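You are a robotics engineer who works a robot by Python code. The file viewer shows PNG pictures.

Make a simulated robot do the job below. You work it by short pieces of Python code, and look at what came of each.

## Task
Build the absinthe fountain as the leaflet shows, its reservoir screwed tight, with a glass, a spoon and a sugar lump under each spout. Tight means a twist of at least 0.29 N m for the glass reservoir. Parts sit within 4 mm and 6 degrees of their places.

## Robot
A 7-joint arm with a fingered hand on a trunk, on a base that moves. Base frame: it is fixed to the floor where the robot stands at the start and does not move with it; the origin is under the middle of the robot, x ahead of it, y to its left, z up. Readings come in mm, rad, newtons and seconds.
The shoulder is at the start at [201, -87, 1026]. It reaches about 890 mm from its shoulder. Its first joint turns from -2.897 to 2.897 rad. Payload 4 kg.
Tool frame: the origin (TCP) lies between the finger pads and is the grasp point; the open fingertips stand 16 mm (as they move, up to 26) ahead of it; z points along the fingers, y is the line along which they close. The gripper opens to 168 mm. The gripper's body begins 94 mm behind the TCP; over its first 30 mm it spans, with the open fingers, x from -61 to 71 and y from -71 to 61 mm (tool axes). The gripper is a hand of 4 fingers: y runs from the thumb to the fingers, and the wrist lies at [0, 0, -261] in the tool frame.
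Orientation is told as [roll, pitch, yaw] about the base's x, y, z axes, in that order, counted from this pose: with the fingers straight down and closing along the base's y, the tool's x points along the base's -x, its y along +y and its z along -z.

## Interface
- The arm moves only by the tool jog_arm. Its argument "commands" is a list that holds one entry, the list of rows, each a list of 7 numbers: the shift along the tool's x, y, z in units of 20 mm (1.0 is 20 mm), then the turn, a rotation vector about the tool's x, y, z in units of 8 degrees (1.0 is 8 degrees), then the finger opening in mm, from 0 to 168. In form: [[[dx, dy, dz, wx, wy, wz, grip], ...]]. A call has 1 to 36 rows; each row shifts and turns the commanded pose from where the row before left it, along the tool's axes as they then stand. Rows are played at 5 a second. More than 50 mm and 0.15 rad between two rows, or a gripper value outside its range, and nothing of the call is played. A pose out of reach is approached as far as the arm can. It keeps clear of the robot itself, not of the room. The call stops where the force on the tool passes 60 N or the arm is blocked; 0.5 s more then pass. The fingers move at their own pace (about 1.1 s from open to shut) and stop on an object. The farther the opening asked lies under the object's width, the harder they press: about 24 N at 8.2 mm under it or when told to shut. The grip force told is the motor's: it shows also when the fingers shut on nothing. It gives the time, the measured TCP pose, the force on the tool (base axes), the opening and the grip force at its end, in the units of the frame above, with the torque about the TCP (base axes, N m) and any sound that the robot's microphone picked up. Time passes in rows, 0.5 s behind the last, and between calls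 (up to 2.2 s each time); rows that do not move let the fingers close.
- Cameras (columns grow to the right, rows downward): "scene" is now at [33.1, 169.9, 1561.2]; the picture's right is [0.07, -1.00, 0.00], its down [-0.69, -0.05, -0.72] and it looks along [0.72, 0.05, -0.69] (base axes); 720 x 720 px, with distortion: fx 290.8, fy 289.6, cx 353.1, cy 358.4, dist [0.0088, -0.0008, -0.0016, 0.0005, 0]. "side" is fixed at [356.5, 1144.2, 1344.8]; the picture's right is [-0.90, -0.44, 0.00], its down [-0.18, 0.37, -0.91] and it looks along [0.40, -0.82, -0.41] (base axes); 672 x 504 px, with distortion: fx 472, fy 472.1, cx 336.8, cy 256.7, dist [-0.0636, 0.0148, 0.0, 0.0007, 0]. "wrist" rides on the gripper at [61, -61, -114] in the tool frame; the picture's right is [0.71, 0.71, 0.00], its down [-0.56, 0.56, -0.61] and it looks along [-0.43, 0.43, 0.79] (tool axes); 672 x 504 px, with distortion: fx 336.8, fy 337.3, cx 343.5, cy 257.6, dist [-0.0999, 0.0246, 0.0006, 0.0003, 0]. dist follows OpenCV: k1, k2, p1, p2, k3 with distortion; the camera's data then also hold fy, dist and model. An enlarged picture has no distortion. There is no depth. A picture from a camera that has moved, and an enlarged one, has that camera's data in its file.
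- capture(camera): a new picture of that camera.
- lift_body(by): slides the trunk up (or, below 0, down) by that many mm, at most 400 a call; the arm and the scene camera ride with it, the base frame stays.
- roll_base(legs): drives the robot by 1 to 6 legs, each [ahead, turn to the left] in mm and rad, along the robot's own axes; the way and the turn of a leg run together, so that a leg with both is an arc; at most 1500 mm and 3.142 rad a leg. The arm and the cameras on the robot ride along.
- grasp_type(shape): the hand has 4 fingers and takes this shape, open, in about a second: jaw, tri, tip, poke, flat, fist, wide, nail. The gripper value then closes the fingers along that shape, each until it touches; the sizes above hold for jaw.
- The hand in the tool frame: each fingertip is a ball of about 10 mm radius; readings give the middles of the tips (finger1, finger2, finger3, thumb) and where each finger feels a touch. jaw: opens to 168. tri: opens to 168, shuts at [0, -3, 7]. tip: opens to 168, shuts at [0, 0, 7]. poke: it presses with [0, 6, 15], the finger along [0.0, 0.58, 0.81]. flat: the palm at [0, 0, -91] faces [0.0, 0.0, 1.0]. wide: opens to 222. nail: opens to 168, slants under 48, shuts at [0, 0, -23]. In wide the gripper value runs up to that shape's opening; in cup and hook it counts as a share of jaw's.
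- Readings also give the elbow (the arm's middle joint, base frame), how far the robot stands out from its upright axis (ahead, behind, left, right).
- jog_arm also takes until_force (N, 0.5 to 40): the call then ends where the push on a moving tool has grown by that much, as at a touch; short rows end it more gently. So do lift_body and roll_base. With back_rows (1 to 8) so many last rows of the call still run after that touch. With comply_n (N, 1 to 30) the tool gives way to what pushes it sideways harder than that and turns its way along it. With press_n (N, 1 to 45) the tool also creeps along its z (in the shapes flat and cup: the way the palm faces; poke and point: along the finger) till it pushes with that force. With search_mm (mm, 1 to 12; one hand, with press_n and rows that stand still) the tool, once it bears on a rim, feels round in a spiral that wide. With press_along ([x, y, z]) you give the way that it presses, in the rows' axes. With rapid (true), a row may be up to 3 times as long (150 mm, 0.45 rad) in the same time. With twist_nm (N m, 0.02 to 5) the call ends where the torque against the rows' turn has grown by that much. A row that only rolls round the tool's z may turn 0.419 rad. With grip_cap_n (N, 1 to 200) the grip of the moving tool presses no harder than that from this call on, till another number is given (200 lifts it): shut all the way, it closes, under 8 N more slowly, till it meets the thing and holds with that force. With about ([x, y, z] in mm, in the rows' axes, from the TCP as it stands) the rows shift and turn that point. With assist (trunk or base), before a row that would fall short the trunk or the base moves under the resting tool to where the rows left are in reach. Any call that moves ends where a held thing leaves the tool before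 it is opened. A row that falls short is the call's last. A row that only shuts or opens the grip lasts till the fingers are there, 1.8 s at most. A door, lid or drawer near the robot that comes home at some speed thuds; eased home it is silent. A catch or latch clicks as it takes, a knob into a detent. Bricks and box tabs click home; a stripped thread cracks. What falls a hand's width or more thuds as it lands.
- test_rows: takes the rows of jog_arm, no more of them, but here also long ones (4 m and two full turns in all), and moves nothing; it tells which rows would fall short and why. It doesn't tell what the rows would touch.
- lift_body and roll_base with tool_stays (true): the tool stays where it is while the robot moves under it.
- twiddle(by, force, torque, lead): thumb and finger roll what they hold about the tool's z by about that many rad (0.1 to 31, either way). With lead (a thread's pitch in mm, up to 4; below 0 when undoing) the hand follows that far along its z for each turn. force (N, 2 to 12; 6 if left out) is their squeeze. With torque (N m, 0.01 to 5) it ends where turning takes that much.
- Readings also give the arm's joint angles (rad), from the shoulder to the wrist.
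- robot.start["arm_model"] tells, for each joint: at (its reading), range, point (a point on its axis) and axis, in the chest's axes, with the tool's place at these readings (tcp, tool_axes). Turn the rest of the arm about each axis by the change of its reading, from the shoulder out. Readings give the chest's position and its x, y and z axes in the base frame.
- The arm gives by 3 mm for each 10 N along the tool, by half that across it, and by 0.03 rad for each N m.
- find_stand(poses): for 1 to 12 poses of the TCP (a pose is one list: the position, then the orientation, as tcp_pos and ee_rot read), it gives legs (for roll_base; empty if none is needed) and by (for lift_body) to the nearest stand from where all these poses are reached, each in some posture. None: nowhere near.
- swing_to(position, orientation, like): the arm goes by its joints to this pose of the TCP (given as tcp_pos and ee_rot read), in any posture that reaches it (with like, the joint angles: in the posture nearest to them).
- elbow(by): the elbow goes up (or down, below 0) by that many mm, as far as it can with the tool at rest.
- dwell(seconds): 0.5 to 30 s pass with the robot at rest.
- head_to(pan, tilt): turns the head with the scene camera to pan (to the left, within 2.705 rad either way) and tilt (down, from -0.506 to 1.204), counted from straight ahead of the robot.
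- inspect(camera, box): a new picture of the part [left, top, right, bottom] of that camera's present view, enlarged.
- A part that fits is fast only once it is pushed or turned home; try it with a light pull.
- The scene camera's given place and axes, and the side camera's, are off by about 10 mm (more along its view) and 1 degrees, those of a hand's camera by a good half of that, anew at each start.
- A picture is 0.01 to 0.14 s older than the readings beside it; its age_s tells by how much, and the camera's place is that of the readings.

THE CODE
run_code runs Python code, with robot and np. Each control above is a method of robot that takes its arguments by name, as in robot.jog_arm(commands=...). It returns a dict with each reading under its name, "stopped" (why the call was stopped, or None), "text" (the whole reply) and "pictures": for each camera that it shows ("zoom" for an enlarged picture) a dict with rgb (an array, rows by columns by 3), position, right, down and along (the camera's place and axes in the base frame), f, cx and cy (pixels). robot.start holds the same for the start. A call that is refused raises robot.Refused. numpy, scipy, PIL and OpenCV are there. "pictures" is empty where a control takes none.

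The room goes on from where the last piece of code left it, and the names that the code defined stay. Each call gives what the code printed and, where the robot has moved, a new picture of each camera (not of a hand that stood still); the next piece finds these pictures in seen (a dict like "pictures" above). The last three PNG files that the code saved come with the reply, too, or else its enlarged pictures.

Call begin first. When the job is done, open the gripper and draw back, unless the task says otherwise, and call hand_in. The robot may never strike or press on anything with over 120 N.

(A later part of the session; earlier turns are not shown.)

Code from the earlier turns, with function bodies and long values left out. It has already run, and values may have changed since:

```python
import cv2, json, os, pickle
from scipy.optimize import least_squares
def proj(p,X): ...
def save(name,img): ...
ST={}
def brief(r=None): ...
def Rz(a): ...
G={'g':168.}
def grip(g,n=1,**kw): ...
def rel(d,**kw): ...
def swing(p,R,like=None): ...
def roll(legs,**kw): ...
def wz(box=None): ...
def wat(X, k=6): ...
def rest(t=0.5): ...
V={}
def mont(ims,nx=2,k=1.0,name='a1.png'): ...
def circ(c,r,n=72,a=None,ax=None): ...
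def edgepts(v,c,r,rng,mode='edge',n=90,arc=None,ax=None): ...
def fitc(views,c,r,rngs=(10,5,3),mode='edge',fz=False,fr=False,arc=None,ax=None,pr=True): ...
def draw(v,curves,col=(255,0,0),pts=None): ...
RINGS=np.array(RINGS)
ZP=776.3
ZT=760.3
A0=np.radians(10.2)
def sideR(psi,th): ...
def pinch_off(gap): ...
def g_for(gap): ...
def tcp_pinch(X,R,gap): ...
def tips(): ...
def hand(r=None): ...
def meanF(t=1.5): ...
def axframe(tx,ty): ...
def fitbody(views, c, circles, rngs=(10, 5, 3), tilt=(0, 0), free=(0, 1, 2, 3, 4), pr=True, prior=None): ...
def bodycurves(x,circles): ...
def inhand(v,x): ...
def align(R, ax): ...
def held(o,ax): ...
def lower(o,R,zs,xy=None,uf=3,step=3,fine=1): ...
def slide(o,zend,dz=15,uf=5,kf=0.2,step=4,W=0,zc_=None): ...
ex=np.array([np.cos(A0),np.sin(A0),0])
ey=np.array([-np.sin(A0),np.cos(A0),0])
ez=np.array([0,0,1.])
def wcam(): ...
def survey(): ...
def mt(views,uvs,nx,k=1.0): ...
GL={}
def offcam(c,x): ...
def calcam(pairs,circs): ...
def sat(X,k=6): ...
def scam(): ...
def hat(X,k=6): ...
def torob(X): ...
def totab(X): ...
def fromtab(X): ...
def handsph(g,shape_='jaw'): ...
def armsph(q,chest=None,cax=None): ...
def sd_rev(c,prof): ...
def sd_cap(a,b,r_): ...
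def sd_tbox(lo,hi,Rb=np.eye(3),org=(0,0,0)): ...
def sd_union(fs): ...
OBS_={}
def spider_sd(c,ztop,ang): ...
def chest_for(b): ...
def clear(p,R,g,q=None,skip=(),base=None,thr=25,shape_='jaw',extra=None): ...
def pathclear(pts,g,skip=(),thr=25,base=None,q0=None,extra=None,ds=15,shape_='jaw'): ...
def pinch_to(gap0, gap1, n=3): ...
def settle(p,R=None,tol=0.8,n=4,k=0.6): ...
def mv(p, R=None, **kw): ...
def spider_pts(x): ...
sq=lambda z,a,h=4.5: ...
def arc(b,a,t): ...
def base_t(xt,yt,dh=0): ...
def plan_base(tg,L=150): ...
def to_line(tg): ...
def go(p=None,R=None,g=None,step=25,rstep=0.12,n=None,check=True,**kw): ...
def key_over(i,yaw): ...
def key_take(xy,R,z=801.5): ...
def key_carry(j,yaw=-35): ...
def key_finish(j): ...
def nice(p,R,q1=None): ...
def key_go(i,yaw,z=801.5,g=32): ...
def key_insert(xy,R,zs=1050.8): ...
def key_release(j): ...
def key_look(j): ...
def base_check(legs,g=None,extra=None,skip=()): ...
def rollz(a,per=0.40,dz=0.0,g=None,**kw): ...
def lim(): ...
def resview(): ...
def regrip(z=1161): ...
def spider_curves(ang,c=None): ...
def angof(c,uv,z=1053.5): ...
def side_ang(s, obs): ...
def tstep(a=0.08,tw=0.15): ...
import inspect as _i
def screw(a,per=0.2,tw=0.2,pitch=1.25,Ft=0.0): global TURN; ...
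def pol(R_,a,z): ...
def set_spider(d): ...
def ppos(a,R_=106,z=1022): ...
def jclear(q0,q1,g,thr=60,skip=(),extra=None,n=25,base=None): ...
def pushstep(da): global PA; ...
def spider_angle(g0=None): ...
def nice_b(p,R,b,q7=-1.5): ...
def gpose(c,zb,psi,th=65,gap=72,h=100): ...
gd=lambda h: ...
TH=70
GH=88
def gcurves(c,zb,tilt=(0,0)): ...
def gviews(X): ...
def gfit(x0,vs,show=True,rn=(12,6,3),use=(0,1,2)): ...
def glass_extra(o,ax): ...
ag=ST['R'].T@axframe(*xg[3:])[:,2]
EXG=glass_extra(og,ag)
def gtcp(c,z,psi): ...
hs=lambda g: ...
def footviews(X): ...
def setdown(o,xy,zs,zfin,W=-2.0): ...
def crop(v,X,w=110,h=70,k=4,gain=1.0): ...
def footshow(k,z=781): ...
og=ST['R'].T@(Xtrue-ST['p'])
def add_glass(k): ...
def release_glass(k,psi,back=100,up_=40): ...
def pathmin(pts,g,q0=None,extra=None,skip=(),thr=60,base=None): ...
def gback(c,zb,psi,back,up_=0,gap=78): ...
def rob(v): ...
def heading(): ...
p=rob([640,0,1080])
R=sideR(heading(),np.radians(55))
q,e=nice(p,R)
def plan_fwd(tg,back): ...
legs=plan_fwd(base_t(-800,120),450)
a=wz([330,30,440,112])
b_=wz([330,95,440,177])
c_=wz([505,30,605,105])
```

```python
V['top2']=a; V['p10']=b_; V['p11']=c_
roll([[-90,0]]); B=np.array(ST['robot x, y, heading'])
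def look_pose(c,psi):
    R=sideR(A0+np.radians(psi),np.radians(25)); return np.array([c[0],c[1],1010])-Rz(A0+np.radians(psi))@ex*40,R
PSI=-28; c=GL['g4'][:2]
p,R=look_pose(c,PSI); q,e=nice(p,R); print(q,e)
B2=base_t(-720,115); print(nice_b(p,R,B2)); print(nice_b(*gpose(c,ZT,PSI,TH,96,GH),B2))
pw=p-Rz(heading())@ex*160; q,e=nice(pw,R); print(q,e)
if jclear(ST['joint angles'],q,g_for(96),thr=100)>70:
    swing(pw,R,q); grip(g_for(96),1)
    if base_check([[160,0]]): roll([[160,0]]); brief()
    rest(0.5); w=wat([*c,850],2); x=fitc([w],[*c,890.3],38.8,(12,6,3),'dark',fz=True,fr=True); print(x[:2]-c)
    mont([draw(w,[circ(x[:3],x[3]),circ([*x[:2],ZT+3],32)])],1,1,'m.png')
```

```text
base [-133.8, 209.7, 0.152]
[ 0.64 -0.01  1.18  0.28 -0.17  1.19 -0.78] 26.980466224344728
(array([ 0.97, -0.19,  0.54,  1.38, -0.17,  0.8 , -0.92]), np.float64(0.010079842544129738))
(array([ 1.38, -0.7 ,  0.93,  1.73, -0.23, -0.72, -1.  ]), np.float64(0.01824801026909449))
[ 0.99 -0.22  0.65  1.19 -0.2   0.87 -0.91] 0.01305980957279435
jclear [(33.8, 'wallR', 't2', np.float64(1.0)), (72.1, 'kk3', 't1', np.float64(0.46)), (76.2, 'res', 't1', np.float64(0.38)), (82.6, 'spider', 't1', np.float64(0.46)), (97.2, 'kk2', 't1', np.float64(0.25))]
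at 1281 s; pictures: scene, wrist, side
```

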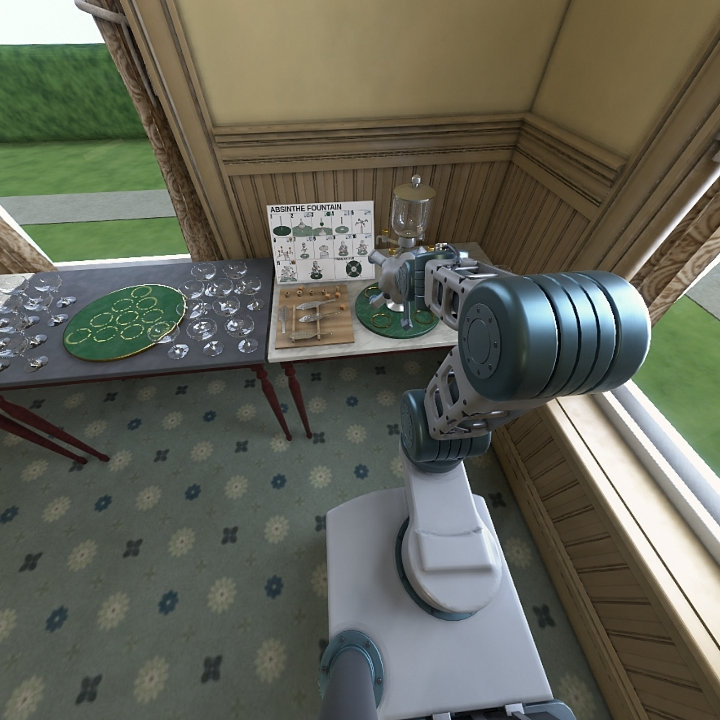

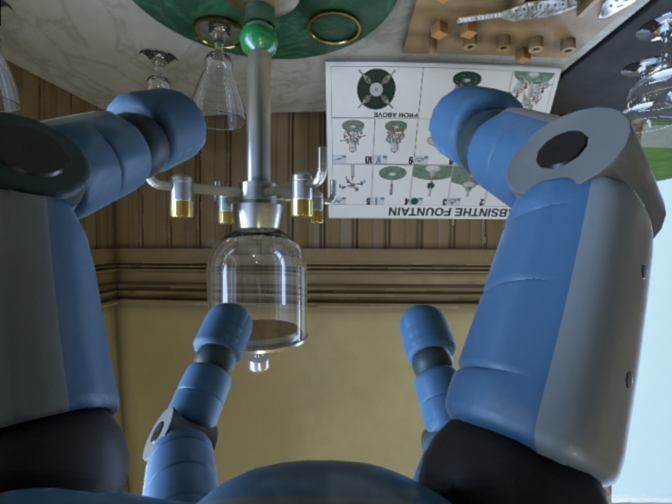

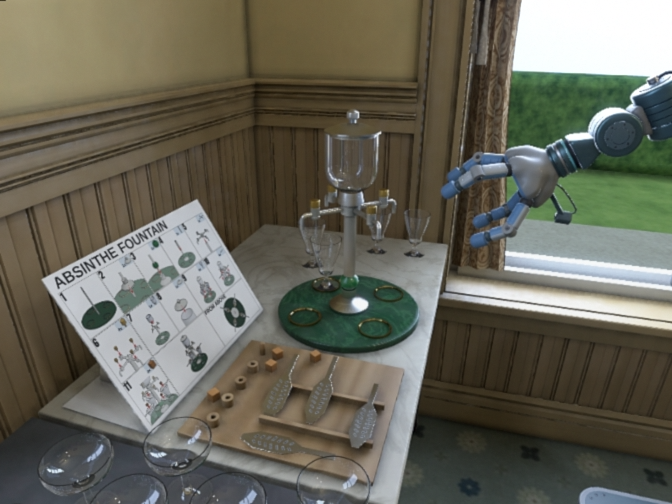

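```python
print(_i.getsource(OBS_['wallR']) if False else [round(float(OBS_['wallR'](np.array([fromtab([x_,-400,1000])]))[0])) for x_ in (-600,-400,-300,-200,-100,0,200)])
pw=p-Rz(heading())@ex*160+Rz(A0)@ey*90; q,e=nice(pw,R); print(q,e)
if jclear(ST['joint angles'],q,g_for(96),thr=100)>60:
    swing(pw,R,q); grip(g_for(96),1)
    if base_check([[160,0]]):
        roll([[160,0]]); brief()
        p2=p+Rz(A0)@ey*25; print(pathmin([(ST['p'],ST['R']),(p2,R)],G['g'],thr=90)); go(p2,R,step=15)
        rest(0.5); w=wat([*c,850],2); x=fitc([w],[*c,890.3],38.8,(12,6,3),'dark',fz=True,fr=True); print(x[:2]-c)
        mont([draw(w,[circ(x[:3],x[3]),circ([*x[:2],ZT+3],32)])],1,1,'m.png')
```

```text
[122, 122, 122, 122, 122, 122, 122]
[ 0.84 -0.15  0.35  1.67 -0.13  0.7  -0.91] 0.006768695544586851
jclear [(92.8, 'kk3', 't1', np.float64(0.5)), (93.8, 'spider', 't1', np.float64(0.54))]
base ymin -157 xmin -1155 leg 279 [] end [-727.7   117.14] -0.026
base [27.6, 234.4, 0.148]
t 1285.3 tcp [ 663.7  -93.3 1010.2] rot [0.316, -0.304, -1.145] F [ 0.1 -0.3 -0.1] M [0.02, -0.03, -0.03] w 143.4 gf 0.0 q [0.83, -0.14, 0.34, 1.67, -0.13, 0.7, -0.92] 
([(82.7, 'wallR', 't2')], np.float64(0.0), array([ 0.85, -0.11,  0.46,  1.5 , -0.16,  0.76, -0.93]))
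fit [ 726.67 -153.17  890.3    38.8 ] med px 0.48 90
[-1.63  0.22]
at 1287 s; pictures: scene, wrist, side, m.png
```

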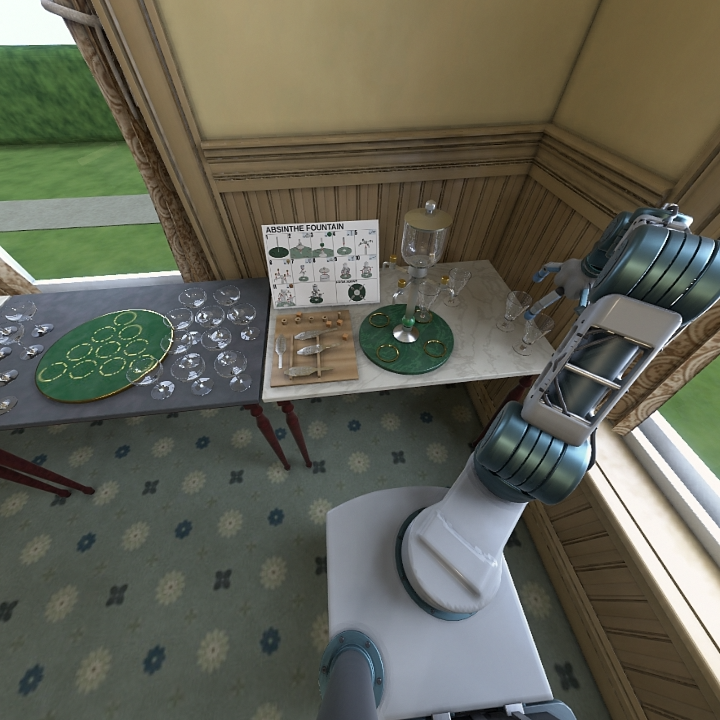

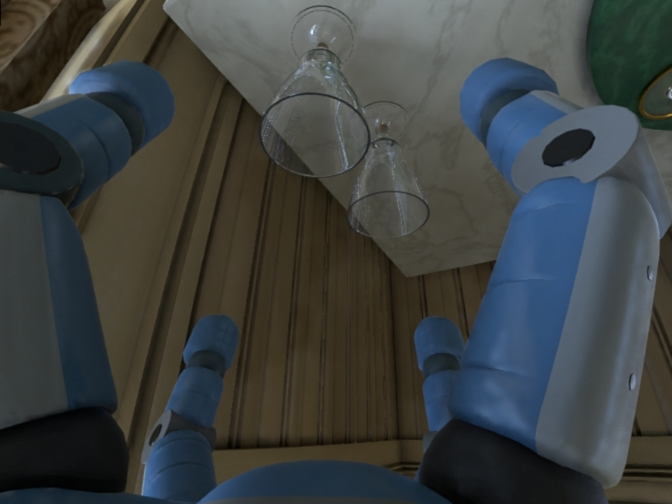

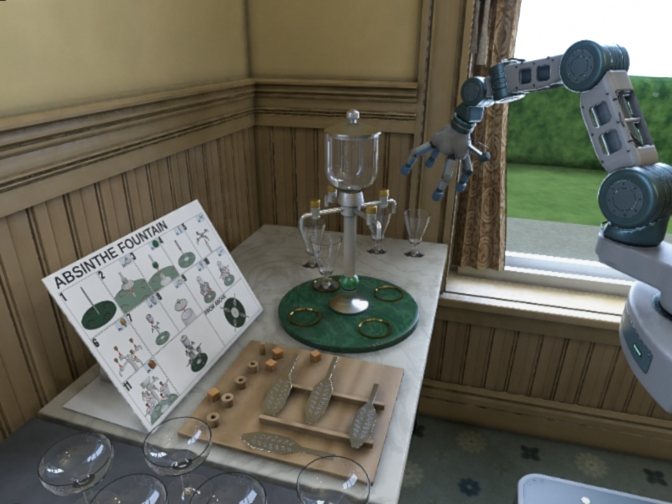

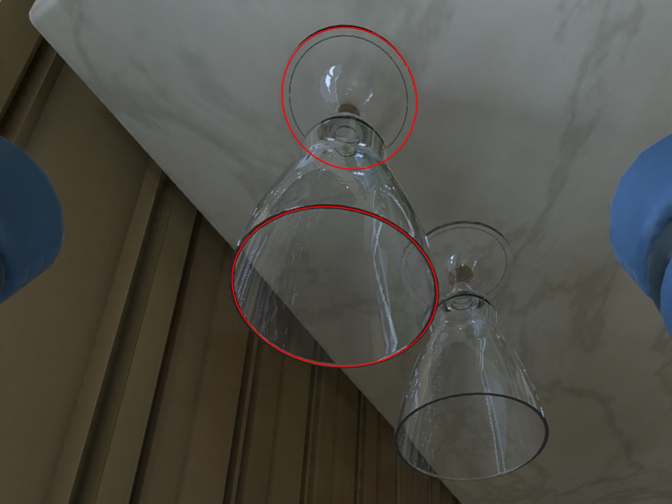

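```python
x3=fitc([w],[*GL['g3'][:2],890.3],38.8,(12,6,3),'dark',fz=True,fr=True); print(x3[:2]-GL['g3'][:2])
c=np.array([727.2,-153.2])
def glass_in(c,psi,name):
    pg,Rg=gpose(c,ZT,psi,TH,96,GH); hd=Rz(A0+np.radians(psi))@ex
    pts=[(ST['p'],ST['R']),(pg-hd*45+ez*130,Rg),(pg-hd*45,Rg),(pg,Rg)]
    res,e,q=pathmin(pts,g_for(96),thr=60); print(res,e,q)
    if e>2 or any(d<(9 if k==name else 25) for d,k,n in res): print('not going'); return False
    grip(g_for(96),1)
    go(*pts[1],step=15,rstep=0.09); brief(); go(pg-hd*45+ez*60,Rg,step=12)
    r=go(pg-hd*45,Rg,step=6,until_force=5)
    if r['stopped']: return False
    r=mv(pg,Rg,step=5,until_force=5)
    if r['stopped']: return False
    settle(pg,Rg,tol=1.0,n=3); pinch_to(96,70,4); p70,_=gpose(c,ZT,psi,TH,70,GH); settle(p70,Rg,tol=0.9,n=3); brief(); hand()
    w=wz([120,0,540,380]); A=[circ([*c,ZT+h],r_) for r_,h in [(39.5,130),(29.7,GH),(18,36)]]
    mont([draw(w,A)],1,1,'m.png'); return True
glass_in(c,PSI,'g4')
```

```text
fit [ 836.87 -123.14  890.3    38.8 ] med px 0.26 89
[-1.09 -1.32]
[(12.3, 'g4', 't0'), (50.3, 'g3', 't0'), (53.6, 'wallR', 't2')] 0.0 [ 1.   -0.18  0.89  1.85 -0.46 -0.75 -1.24]
t 1289.9 tcp [ 696.9 -151.  1035.4] rot [1.103, -0.722, -1.561] F [ 0.1  0.1 -0.1] M [0.01, 0.01, -0.03] w 143.4 gf 0.0 q [1.02, -0.15, 0.4, 2.11, -0.44, -0.52, -1.16] 
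settled [-0.17  0.11 -0.37] [-0.002, 0.001, 0.0]
settled [-0.2   0.07 -0.28] [0.001, 0.0, 0.002]
t 1302.7 tcp [ 735.6 -155.9  892.7] rot [1.096, -0.728, -1.554] F [0.3 0.1 0.7] M [-0.01, 0.01, 0.0] w 105.9 gf 0.1 q [1.0, -0.18, 0.93, 1.85, -0.49, -0.78, -1.27] 
w 105.9 gf 0.1 tips [[62.7, 0.4, 6.9], [0.4, 62.0, 6.8], [-61.4, 0.3, 6.0], [-0.9, -63.6, 6.7]] touch []
at 1303 s; pictures: scene, wrist, side, m.png
```

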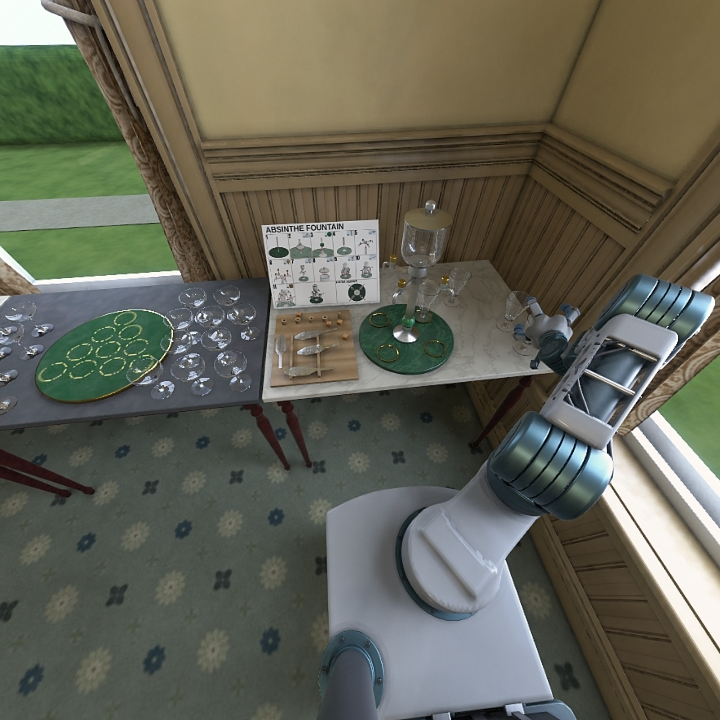

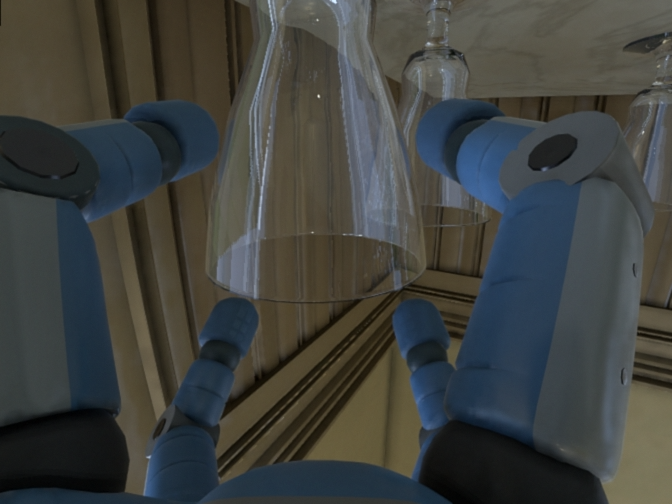

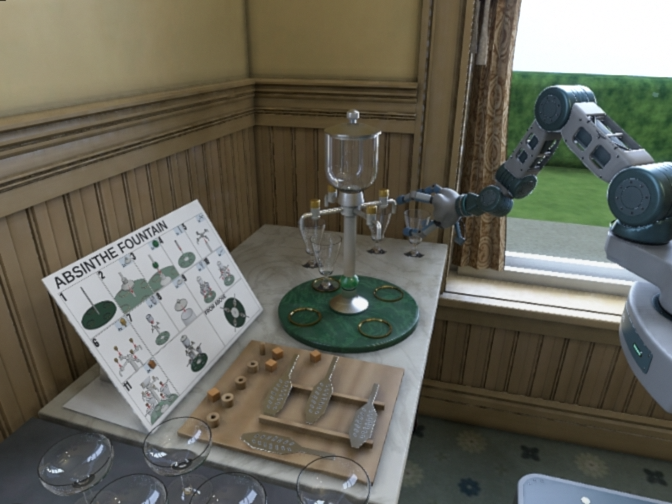

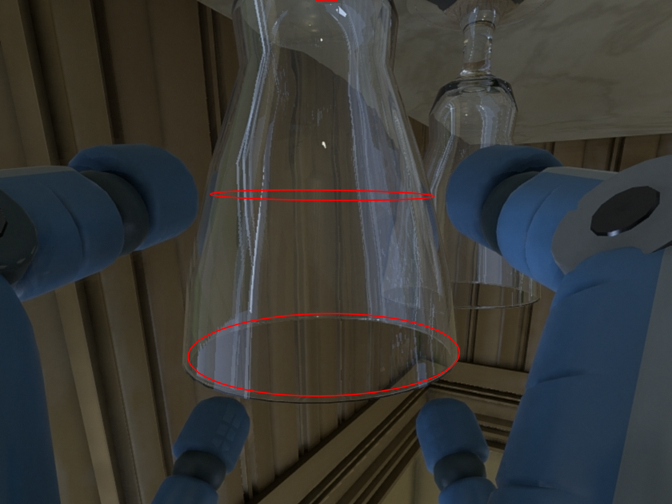

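```python
def glass_grip(c,name):
    global og,ag,EXG
    pinch_to(70,58,3); pinch_to(58,53,2); hand(); grip(76,2); grip(68,2); hand()
    og=ST['R'].T@(np.r_[c,ZT+2.5]-ST['p']); ag=ST['R'].T@ez
    rel([0,0,10],step=3,check=False); grip(64,2); rel([0,0,25],step=5,check=False); print(meanF(0.8)); hand()
    OBS_.pop(name,None); EXG=glass_extra(og,ag); print(og)
glass_grip(c,'g4')
p,R=gtcp(fromtab([-190,-300,0]),830,-30); print(pathmin([(ST['p'],ST['R']),(p,R)],hs(78),extra=EXG))
go(p,R,step=12); hand()
if base_check([[-220,0]],g=hs(78),extra=EXG): roll([[-220,0]])
brief(); hand()
B=np.array(ST['robot x, y, heading'])
way=[(ST['p'],ST['R'])]+[gtcp(fromtab([x_,y_,0]),830,ps) for x_,y_,ps in [(-290,-150,-25),(-260,50,-20),(-250,200,-25),(-250,250,-50)]]
print(pathmin(way,hs(78),extra=EXG,thr=80))
```

```text
w 77.8 gf 1.2 tips [[51.0, 0.1, 7.3], [0.2, 43.1, 6.2], [-42.3, -0.4, 6.6], [0.2, -50.3, 7.0]] touch ['touch: [[45.3, -4.0, 3.5], -, -, [3.1, -44.7, 4.1]]']
w 71.3 gf 7.6 tips [[49.2, 0.2, 6.5], [0.1, 32.7, 2.9], [-32.9, -0.3, 4.2], [0.5, -48.9, 6.2]] touch ['touch: [[44.2, -3.7, 3.0], -, -, [4.7, -43.9, 2.6]]']
(array([ 0.7,  0.1, -1.7]), array([-0.02, -0.03,  0.03]))
w 68.8 gf 15.6 tips [[47.9, -0.3, 5.2], [0.5, 24.7, 0.7], [-24.8, 0.5, 0.8], [0.3, -46.9, 6.4]] touch ['touch: [[44.5, -3.2, 2.5], -, -, [2.8, -43.0, 3.1]]']
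[ 81.23 -81.77  34.76]
([(39.1, 'table', 'held'), (45.5, 'g3', 'held')], np.float64(0.0), array([ 1.06, -0.27,  0.53,  2.47, -0.53, -1.  , -1.35]))
w 68.8 gf 14.8 tips [[47.9, -0.3, 5.2], [0.4, 23.8, 0.5], [-24.8, 0.5, 0.8], [0.3, -46.9, 6.4]] touch ['touch: [[43.3, -2.9, 3.3], -, -, [3.5, -43.3, 3.3]]']
base ymin -158 xmin -1213 leg 274 [(68.9, 'table', 'held')] end [-944.61  124.13] -0.032
base [-187.4, 204.0, 0.148]
t 1316.6 tcp [ 424.5 -111.9  949.5] rot [1.103, -0.728, -1.584] F [ 0.5 -0.3 -1.8] M [-0.01, -0.02, 0.03] w 68.8 gf 14.5 q [1.07, -0.29, 0.55, 2.45, -0.54, -1.01, -1.36] 
w 68.8 gf 14.5 tips [[47.9, -0.3, 5.2], [0.4, 23.8, 0.5], [-24.8, 0.5, 0.8], [0.3, -46.9, 6.4]] touch ['touch: [[44.6, -3.8, 2.4], -, -, [3.4, -42.7, 2.3]]']
([(73.9, 'table', 'held')], np.float64(0.0), array([-1.16,  0.6 ,  1.06,  1.37,  1.2 ,  0.11,  0.07]))
at 1317 s; pictures: scene, wrist, side
```

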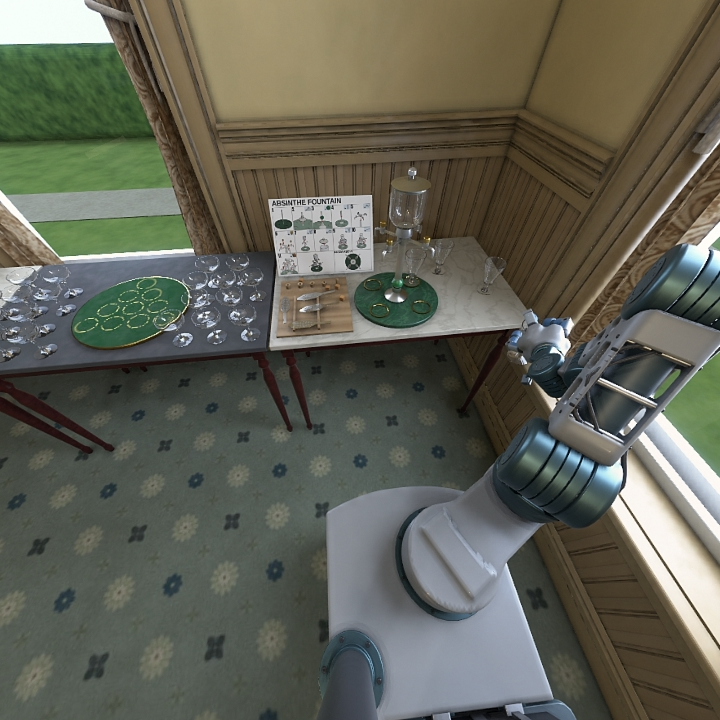

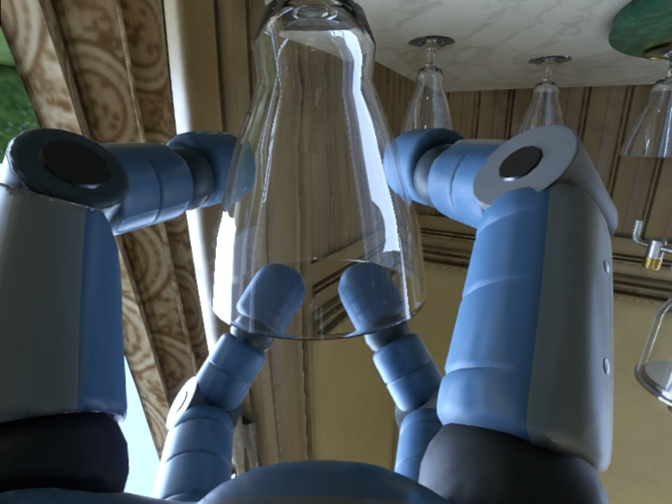

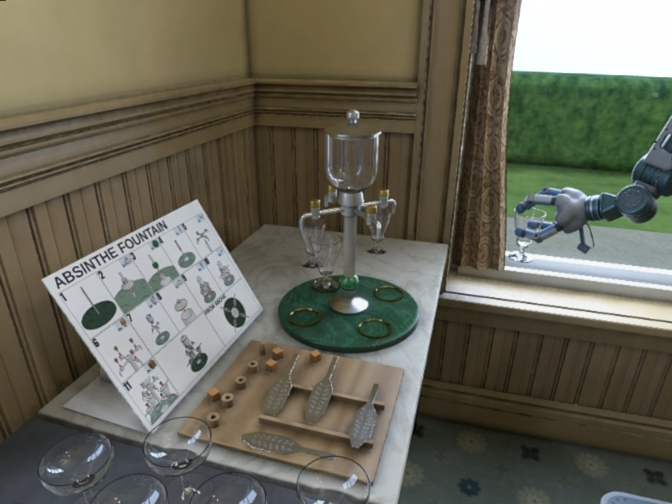

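```python
for p,R in way[1:]:
    r=go(p,R,step=18,rstep=0.08)
    if r['stopped']: break
brief(); hand()
l2=to_line(base_t(-625,120)); print(l2)
if base_check([[318,0]],g=hs(78),extra=EXG):
    roll([[318,0]]); brief(); print(totab([*ST['robot x, y, heading'][:2],0]),heading()-A0)
    way=[(ST['p'],ST['R']),gtcp(fromtab([72,165,0]),812,-60),gtcp(RINGS[2],795,-72)]
    print(pathmin(way,hs(78),extra=EXG,thr=60))
```

```text
t 1327.1 tcp [475.3 445.2 948.3] rot [1.092, -0.724, -1.939] F [-0.6  0.4 -1.6] M [-0.01, 0.0, 0.02] w 68.9 gf 14.9 q [-1.15, 0.58, 1.06, 1.38, 1.2, 0.12, 0.08] 
w 68.9 gf 14.9 tips [[47.1, -0.2, 5.7], [-0.9, 25.4, 1.2], [-26.1, -0.1, 0.6], [0.3, -46.9, 6.4]] touch ['touch: [[42.8, -2.7, 2.5], -, -, [2.9, -42.9, 1.4]]']
[[np.float64(158.23203613641056), np.float64(0.01224678851229474)], [np.float64(158.23203613641056), np.float64(0.017776795191126894)]]
base ymin -159 xmin -1209 leg 178 [(35.5, 'peg', 'held'), (43.0, 'lump0', 'held'), (43.0, 'lump3', 'held'), (43.2, 'lump1', 'held'), (59.7, 'tray', 'held'), (64.3, 'plate', 'held'), (67.7, 'table', 'held')] end [-623.55  115.64] -0.03
base [136.1, 249.4, 0.15]
t 1329.9 tcp [794.7 493.8 948.3] rot [1.093, -0.725, -1.936] F [ 0.8 -0.5 -1.9] M [-0.04, -0.02, 0.01] w 68.5 gf 15.7 q [-1.15, 0.58, 1.06, 1.38, 1.2, 0.11, 0.08] 
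[-615.08  112.6     0.  ] -0.028023583703421617
([(14.7, 'plate', 'held'), (27.6, 'peg', 'held'), (32.5, 'lump0', 'held'), (34.7, 'table', 'held'), (35.9, 'spider', 'k1'), (40.3, 'rod', 'held'), (40.6, 'lump1', 'held'), (40.7, 'lump3', 'held'), (41.5, 'tray', 'held')], np.float64(0.0), array([-0.84,  0.5 ,  1.29,  1.05,  1.32,  0.25,  0.02]))
at 1330 s; pictures: scene, wrist, side
```

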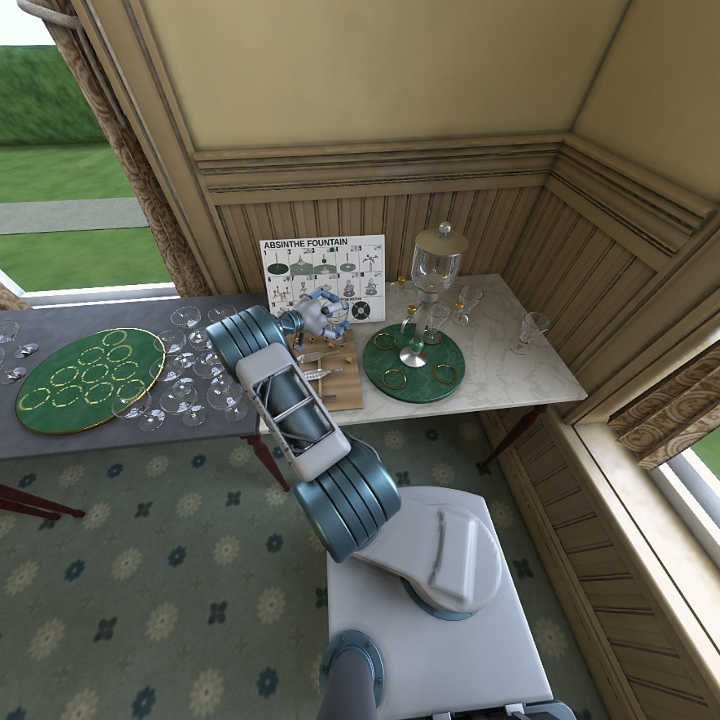

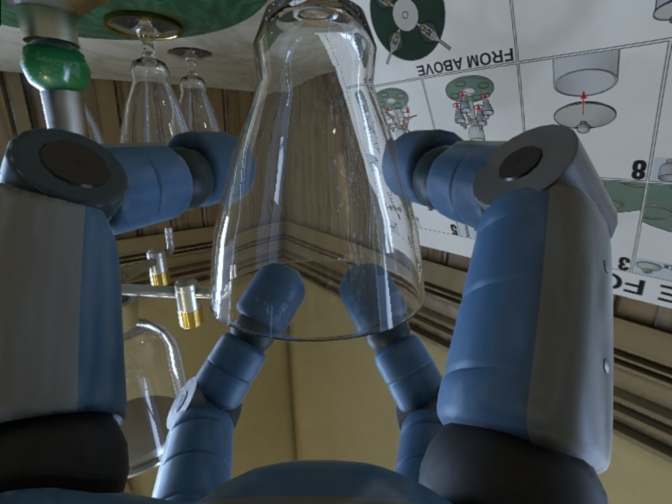

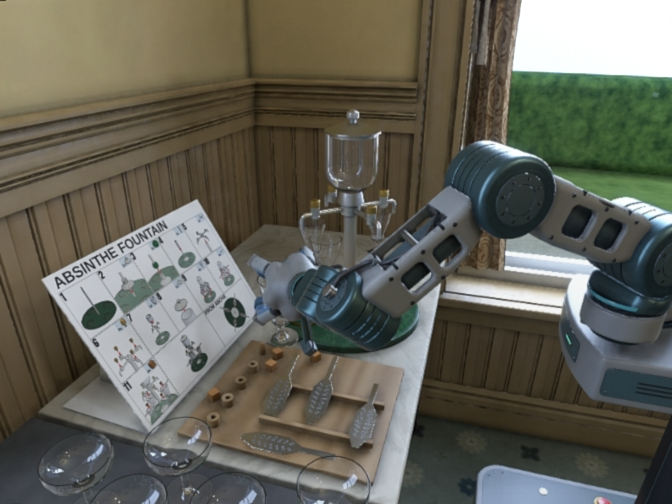

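```python
for p,R in way[1:]:
    r=go(p,R,step=10,rstep=0.07)
    if r['stopped']: break
p,R=gtcp(RINGS[2],787,-72); settle(p,R,tol=1.0,n=4); brief(); hand()
X,t=held(og,ag); print(X,np.degrees(t))
def footshow(k,z=781,X=None):
    Xr=np.r_[RINGS[k][:2],z]; s=sat(Xr,6); h=hat(Xr,6); ims=[]
    for v in (s,h):
        v2=dict(v)
        im=crop(v,Xr,gain=2.0); u0=proj(v,Xr)
        for C,col in [(circ(np.r_[RINGS[k][:2],780],35.25),(0,255,255))]+([(circ(X+[0,0,3],32),(255,0,0))] if X is not None else []):
            U=(proj(v,C)-u0)*4+[440,280]
            for u in U[::2]: cv2.circle(im,(int(round(u[0])),int(round(u[1]))),1,col,-1)
        ims.append(im)
    save('m.png',np.hstack(ims)); return s,h
s,h=footshow(2,785,X)
vs=[wz([120,0,540,380]),hat(X+[0,0,65],6),sat(X+[0,0,55],6)]
xr=fitc(vs[:2],X+[0,0,130],38.8,(12,6,3),'dark',fr=True); print('rim-foot',xr[:3]-X)
mont([draw(vs[0],[circ(xr[:3],38.8)]),draw(vs[1],[circ(xr[:3],38.8)])[100:604,24:]],2,1,'m2.png')
```

```text
settled [-0.05  0.54  0.  ] [-0.001, -0.003, 0.001]
t 1337.7 tcp [830.5 335.3 907.2] rot [1.092, -0.727, -2.319] F [ 0.   0.7 -1.5] M [-0.04, -0.03, 0.01] w 68.8 gf 14.8 q [-0.83, 0.48, 1.3, 1.08, 1.32, 0.25, 0.05] 
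w 68.8 gf 14.8 tips [[47.1, -0.2, 5.7], [-0.1, 23.7, 1.2], [-24.8, -0.4, 1.4], [0.2, -45.8, 6.0]] touch ['touch: [[42.9, -3.5, 1.0], -, -, [2.6, -43.0, 1.9]]']
[826.73 341.27 787.02] [0.07 0.16]
fit [826.53 344.33 917.05  38.8 ] med px 0.88 147
rim-foot [ -0.2    3.06 130.03]
at 1338 s; pictures: scene, wrist, side, m.png, m2.png
```

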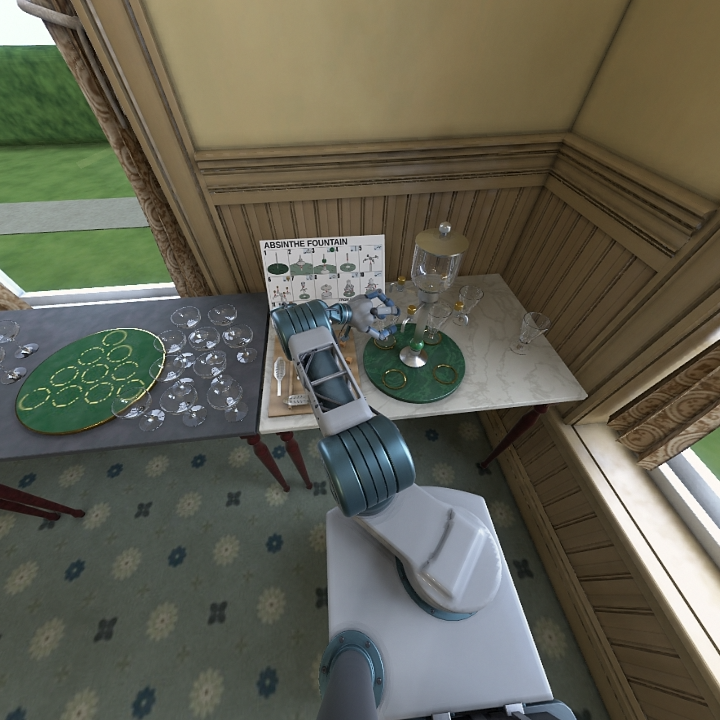

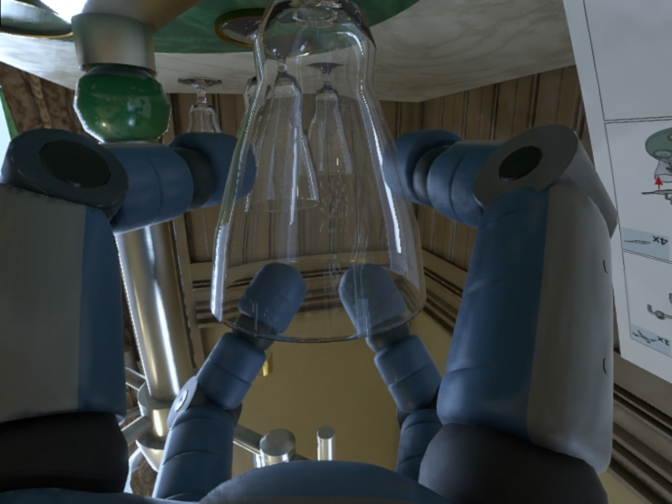

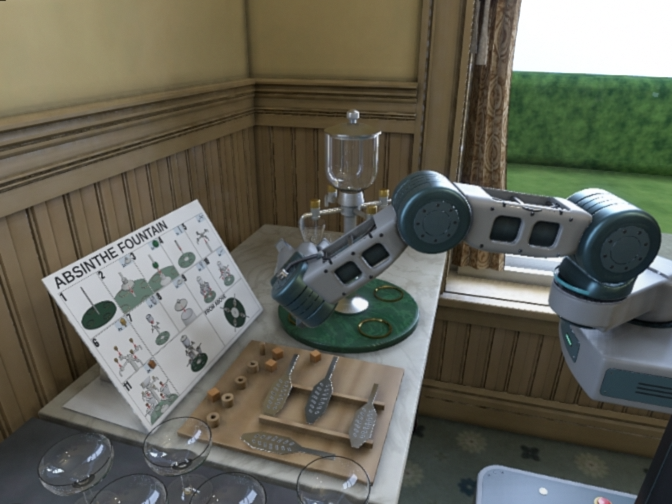

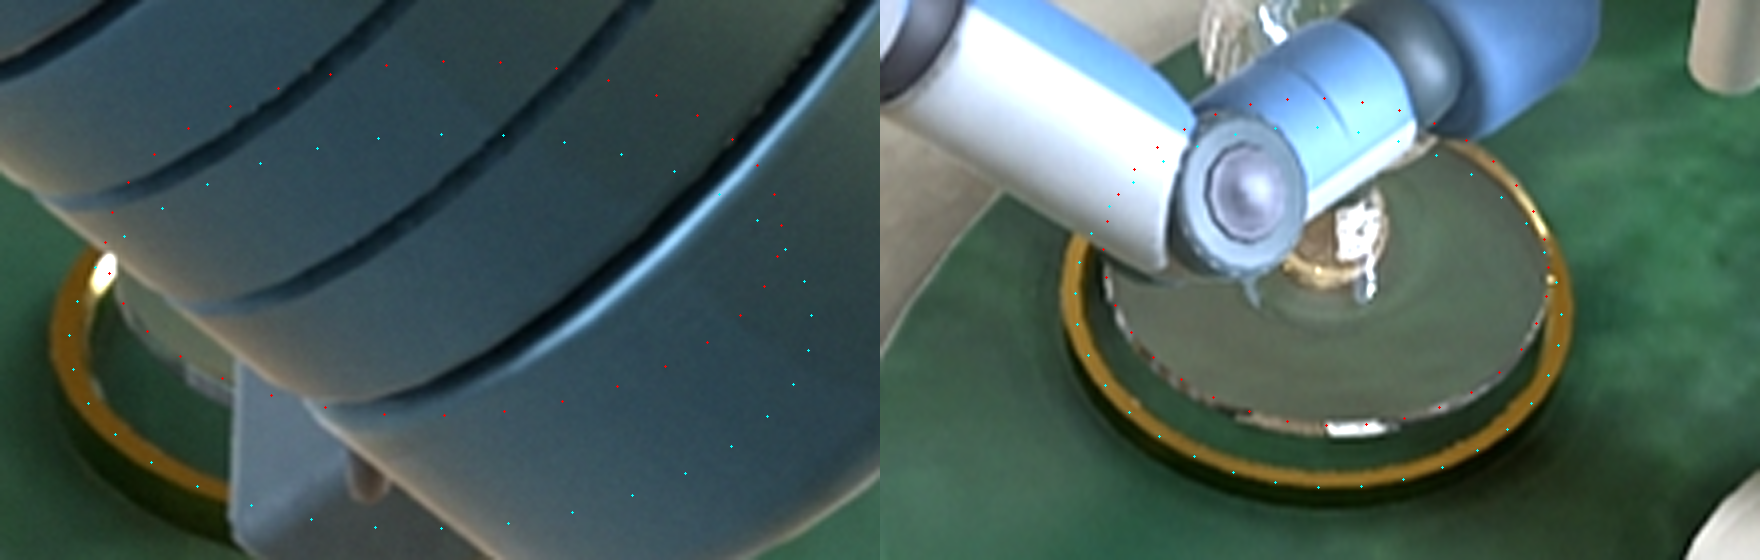

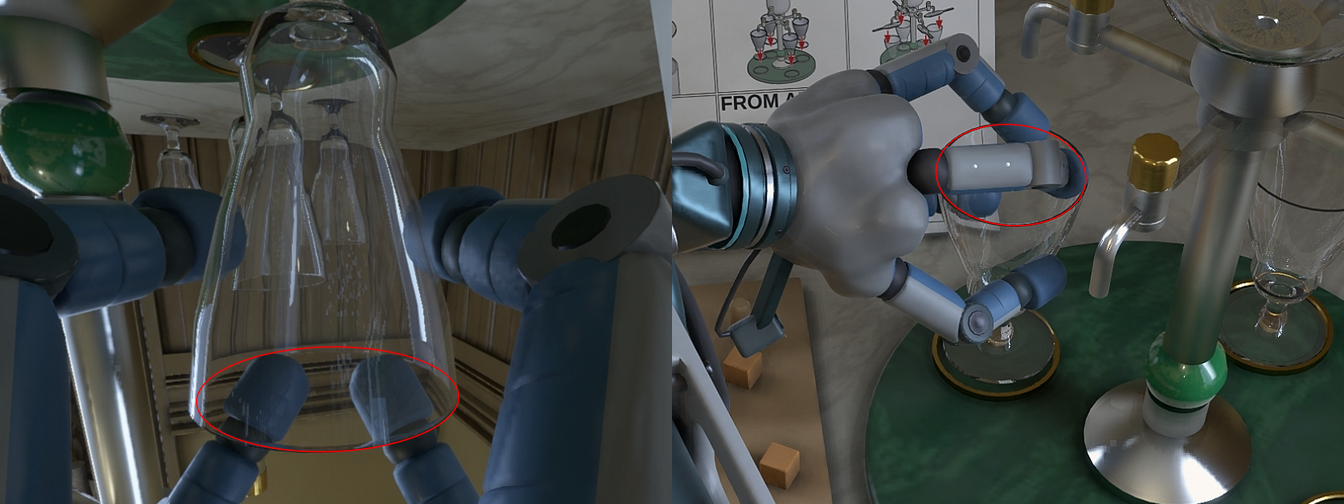

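```python
X,F=setdown(og,RINGS[2][:2]+[0,0.3],[783,780.5,778.3,776.6,775.3],776.3)
s,h=footshow(2,781,X)
```

```text
z 783 part [825.93 341.57 781.42] dxy [-1.08 -0.38] F [ 0.4 -0.2 -1.1] gf 14.3
z 780.5 part [825.93 341.57 781.52] dxy [-1.08 -0.38] F [-0.5 -0.6 -1.2] gf 14.0
z 778.3 part [827.43 342.07 778.82] dxy [0.42 0.12] F [ 0.  -0.5 -2. ] gf 14.0
z 776.6 part [827.83 341.07 776.52] dxy [ 0.82 -0.88] F [-0.5  0.2 -2. ] gf 14.0
z 775.3 part [827.23 341.27 777.42] dxy [ 0.22 -0.68] F [ 0.3  0.7 -1.1] gf 14.5
at 1345 s; pictures: scene, wrist, side, m.png
```

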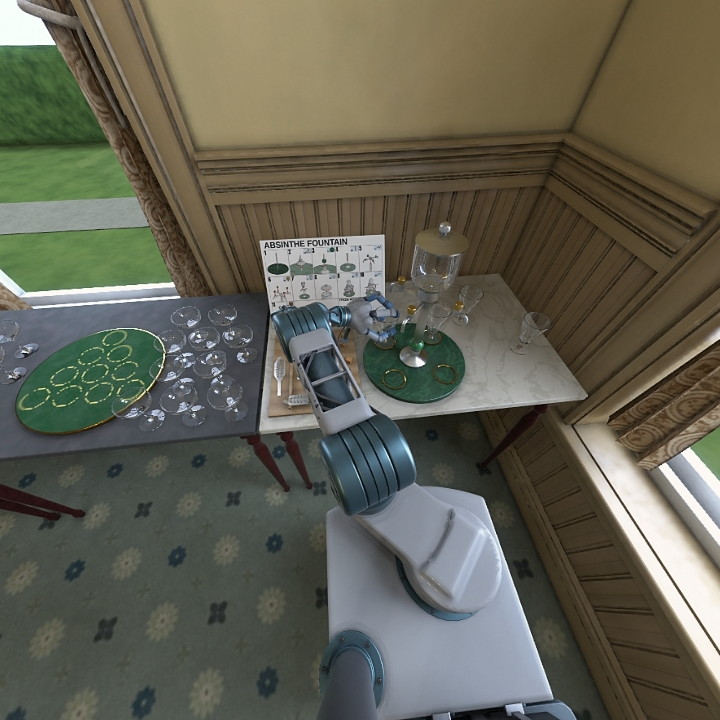

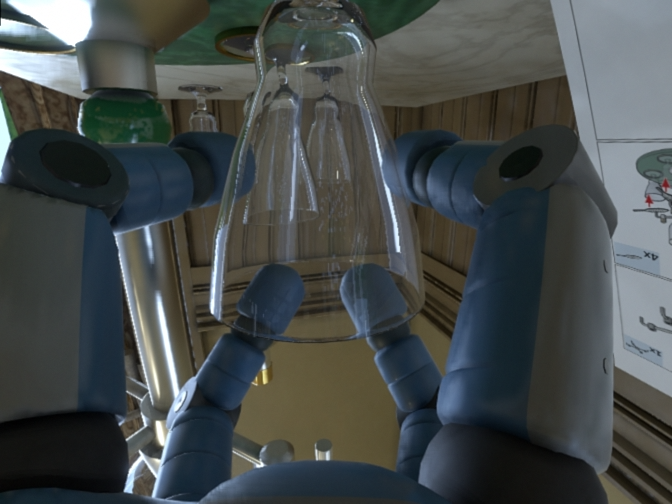

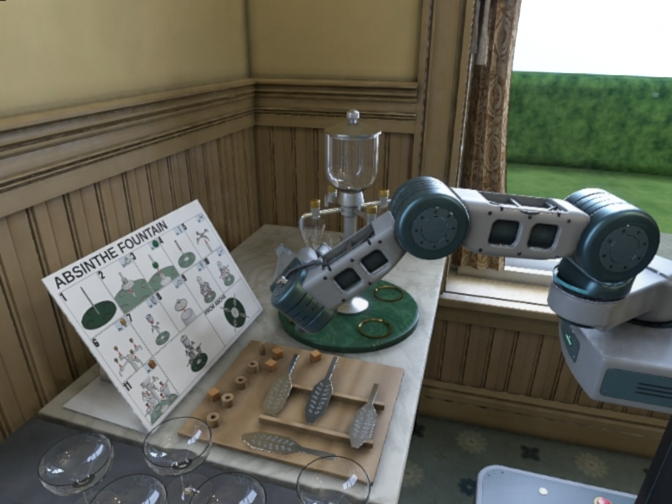

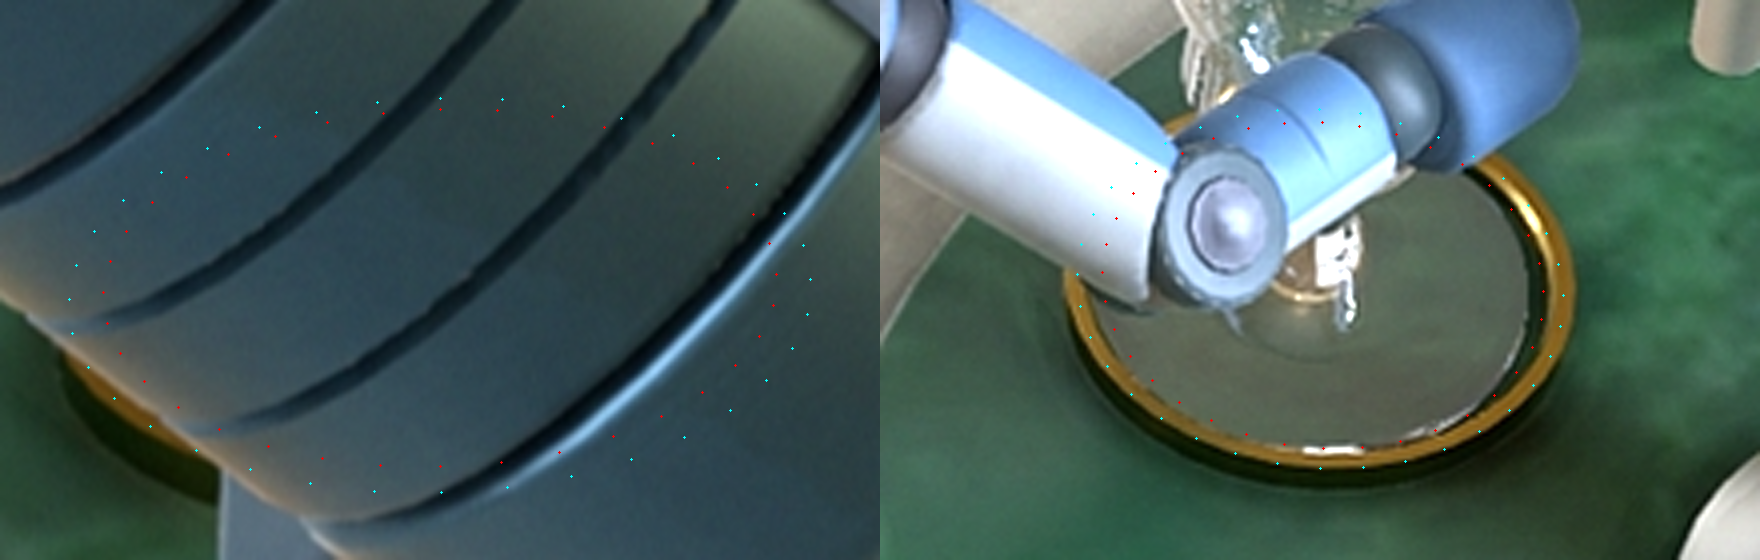

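```python
og=ST['R'].T@(np.r_[RINGS[2][:2]+[0.2,1.8],777.0]-ST['p'])
rel([0,-1.5,0],step=1,check=False); print(meanF(0.6)); print(ST['p']+ST['R']@og-np.r_[RINGS[2][:2],ZP])
for i in range(4):
    rel([0,0,-0.9],step=1,check=False); F,M=meanF(0.8); X=ST['p']+ST['R']@og; print(X-np.r_[RINGS[2][:2],ZP],F)
    if F[2]>-0.3: break
s,h=footshow(2,781,X)
```

```text
(array([-0.3, -0.2, -1.3]), array([-0.01, -0.01,  0.  ]))
[ 0.5  2.3 -1.7]
[-1.24  2.17 -1.79] [ 0.5 -0.5  0.9]
at 1348 s; pictures: scene, wrist, side, m.png
```

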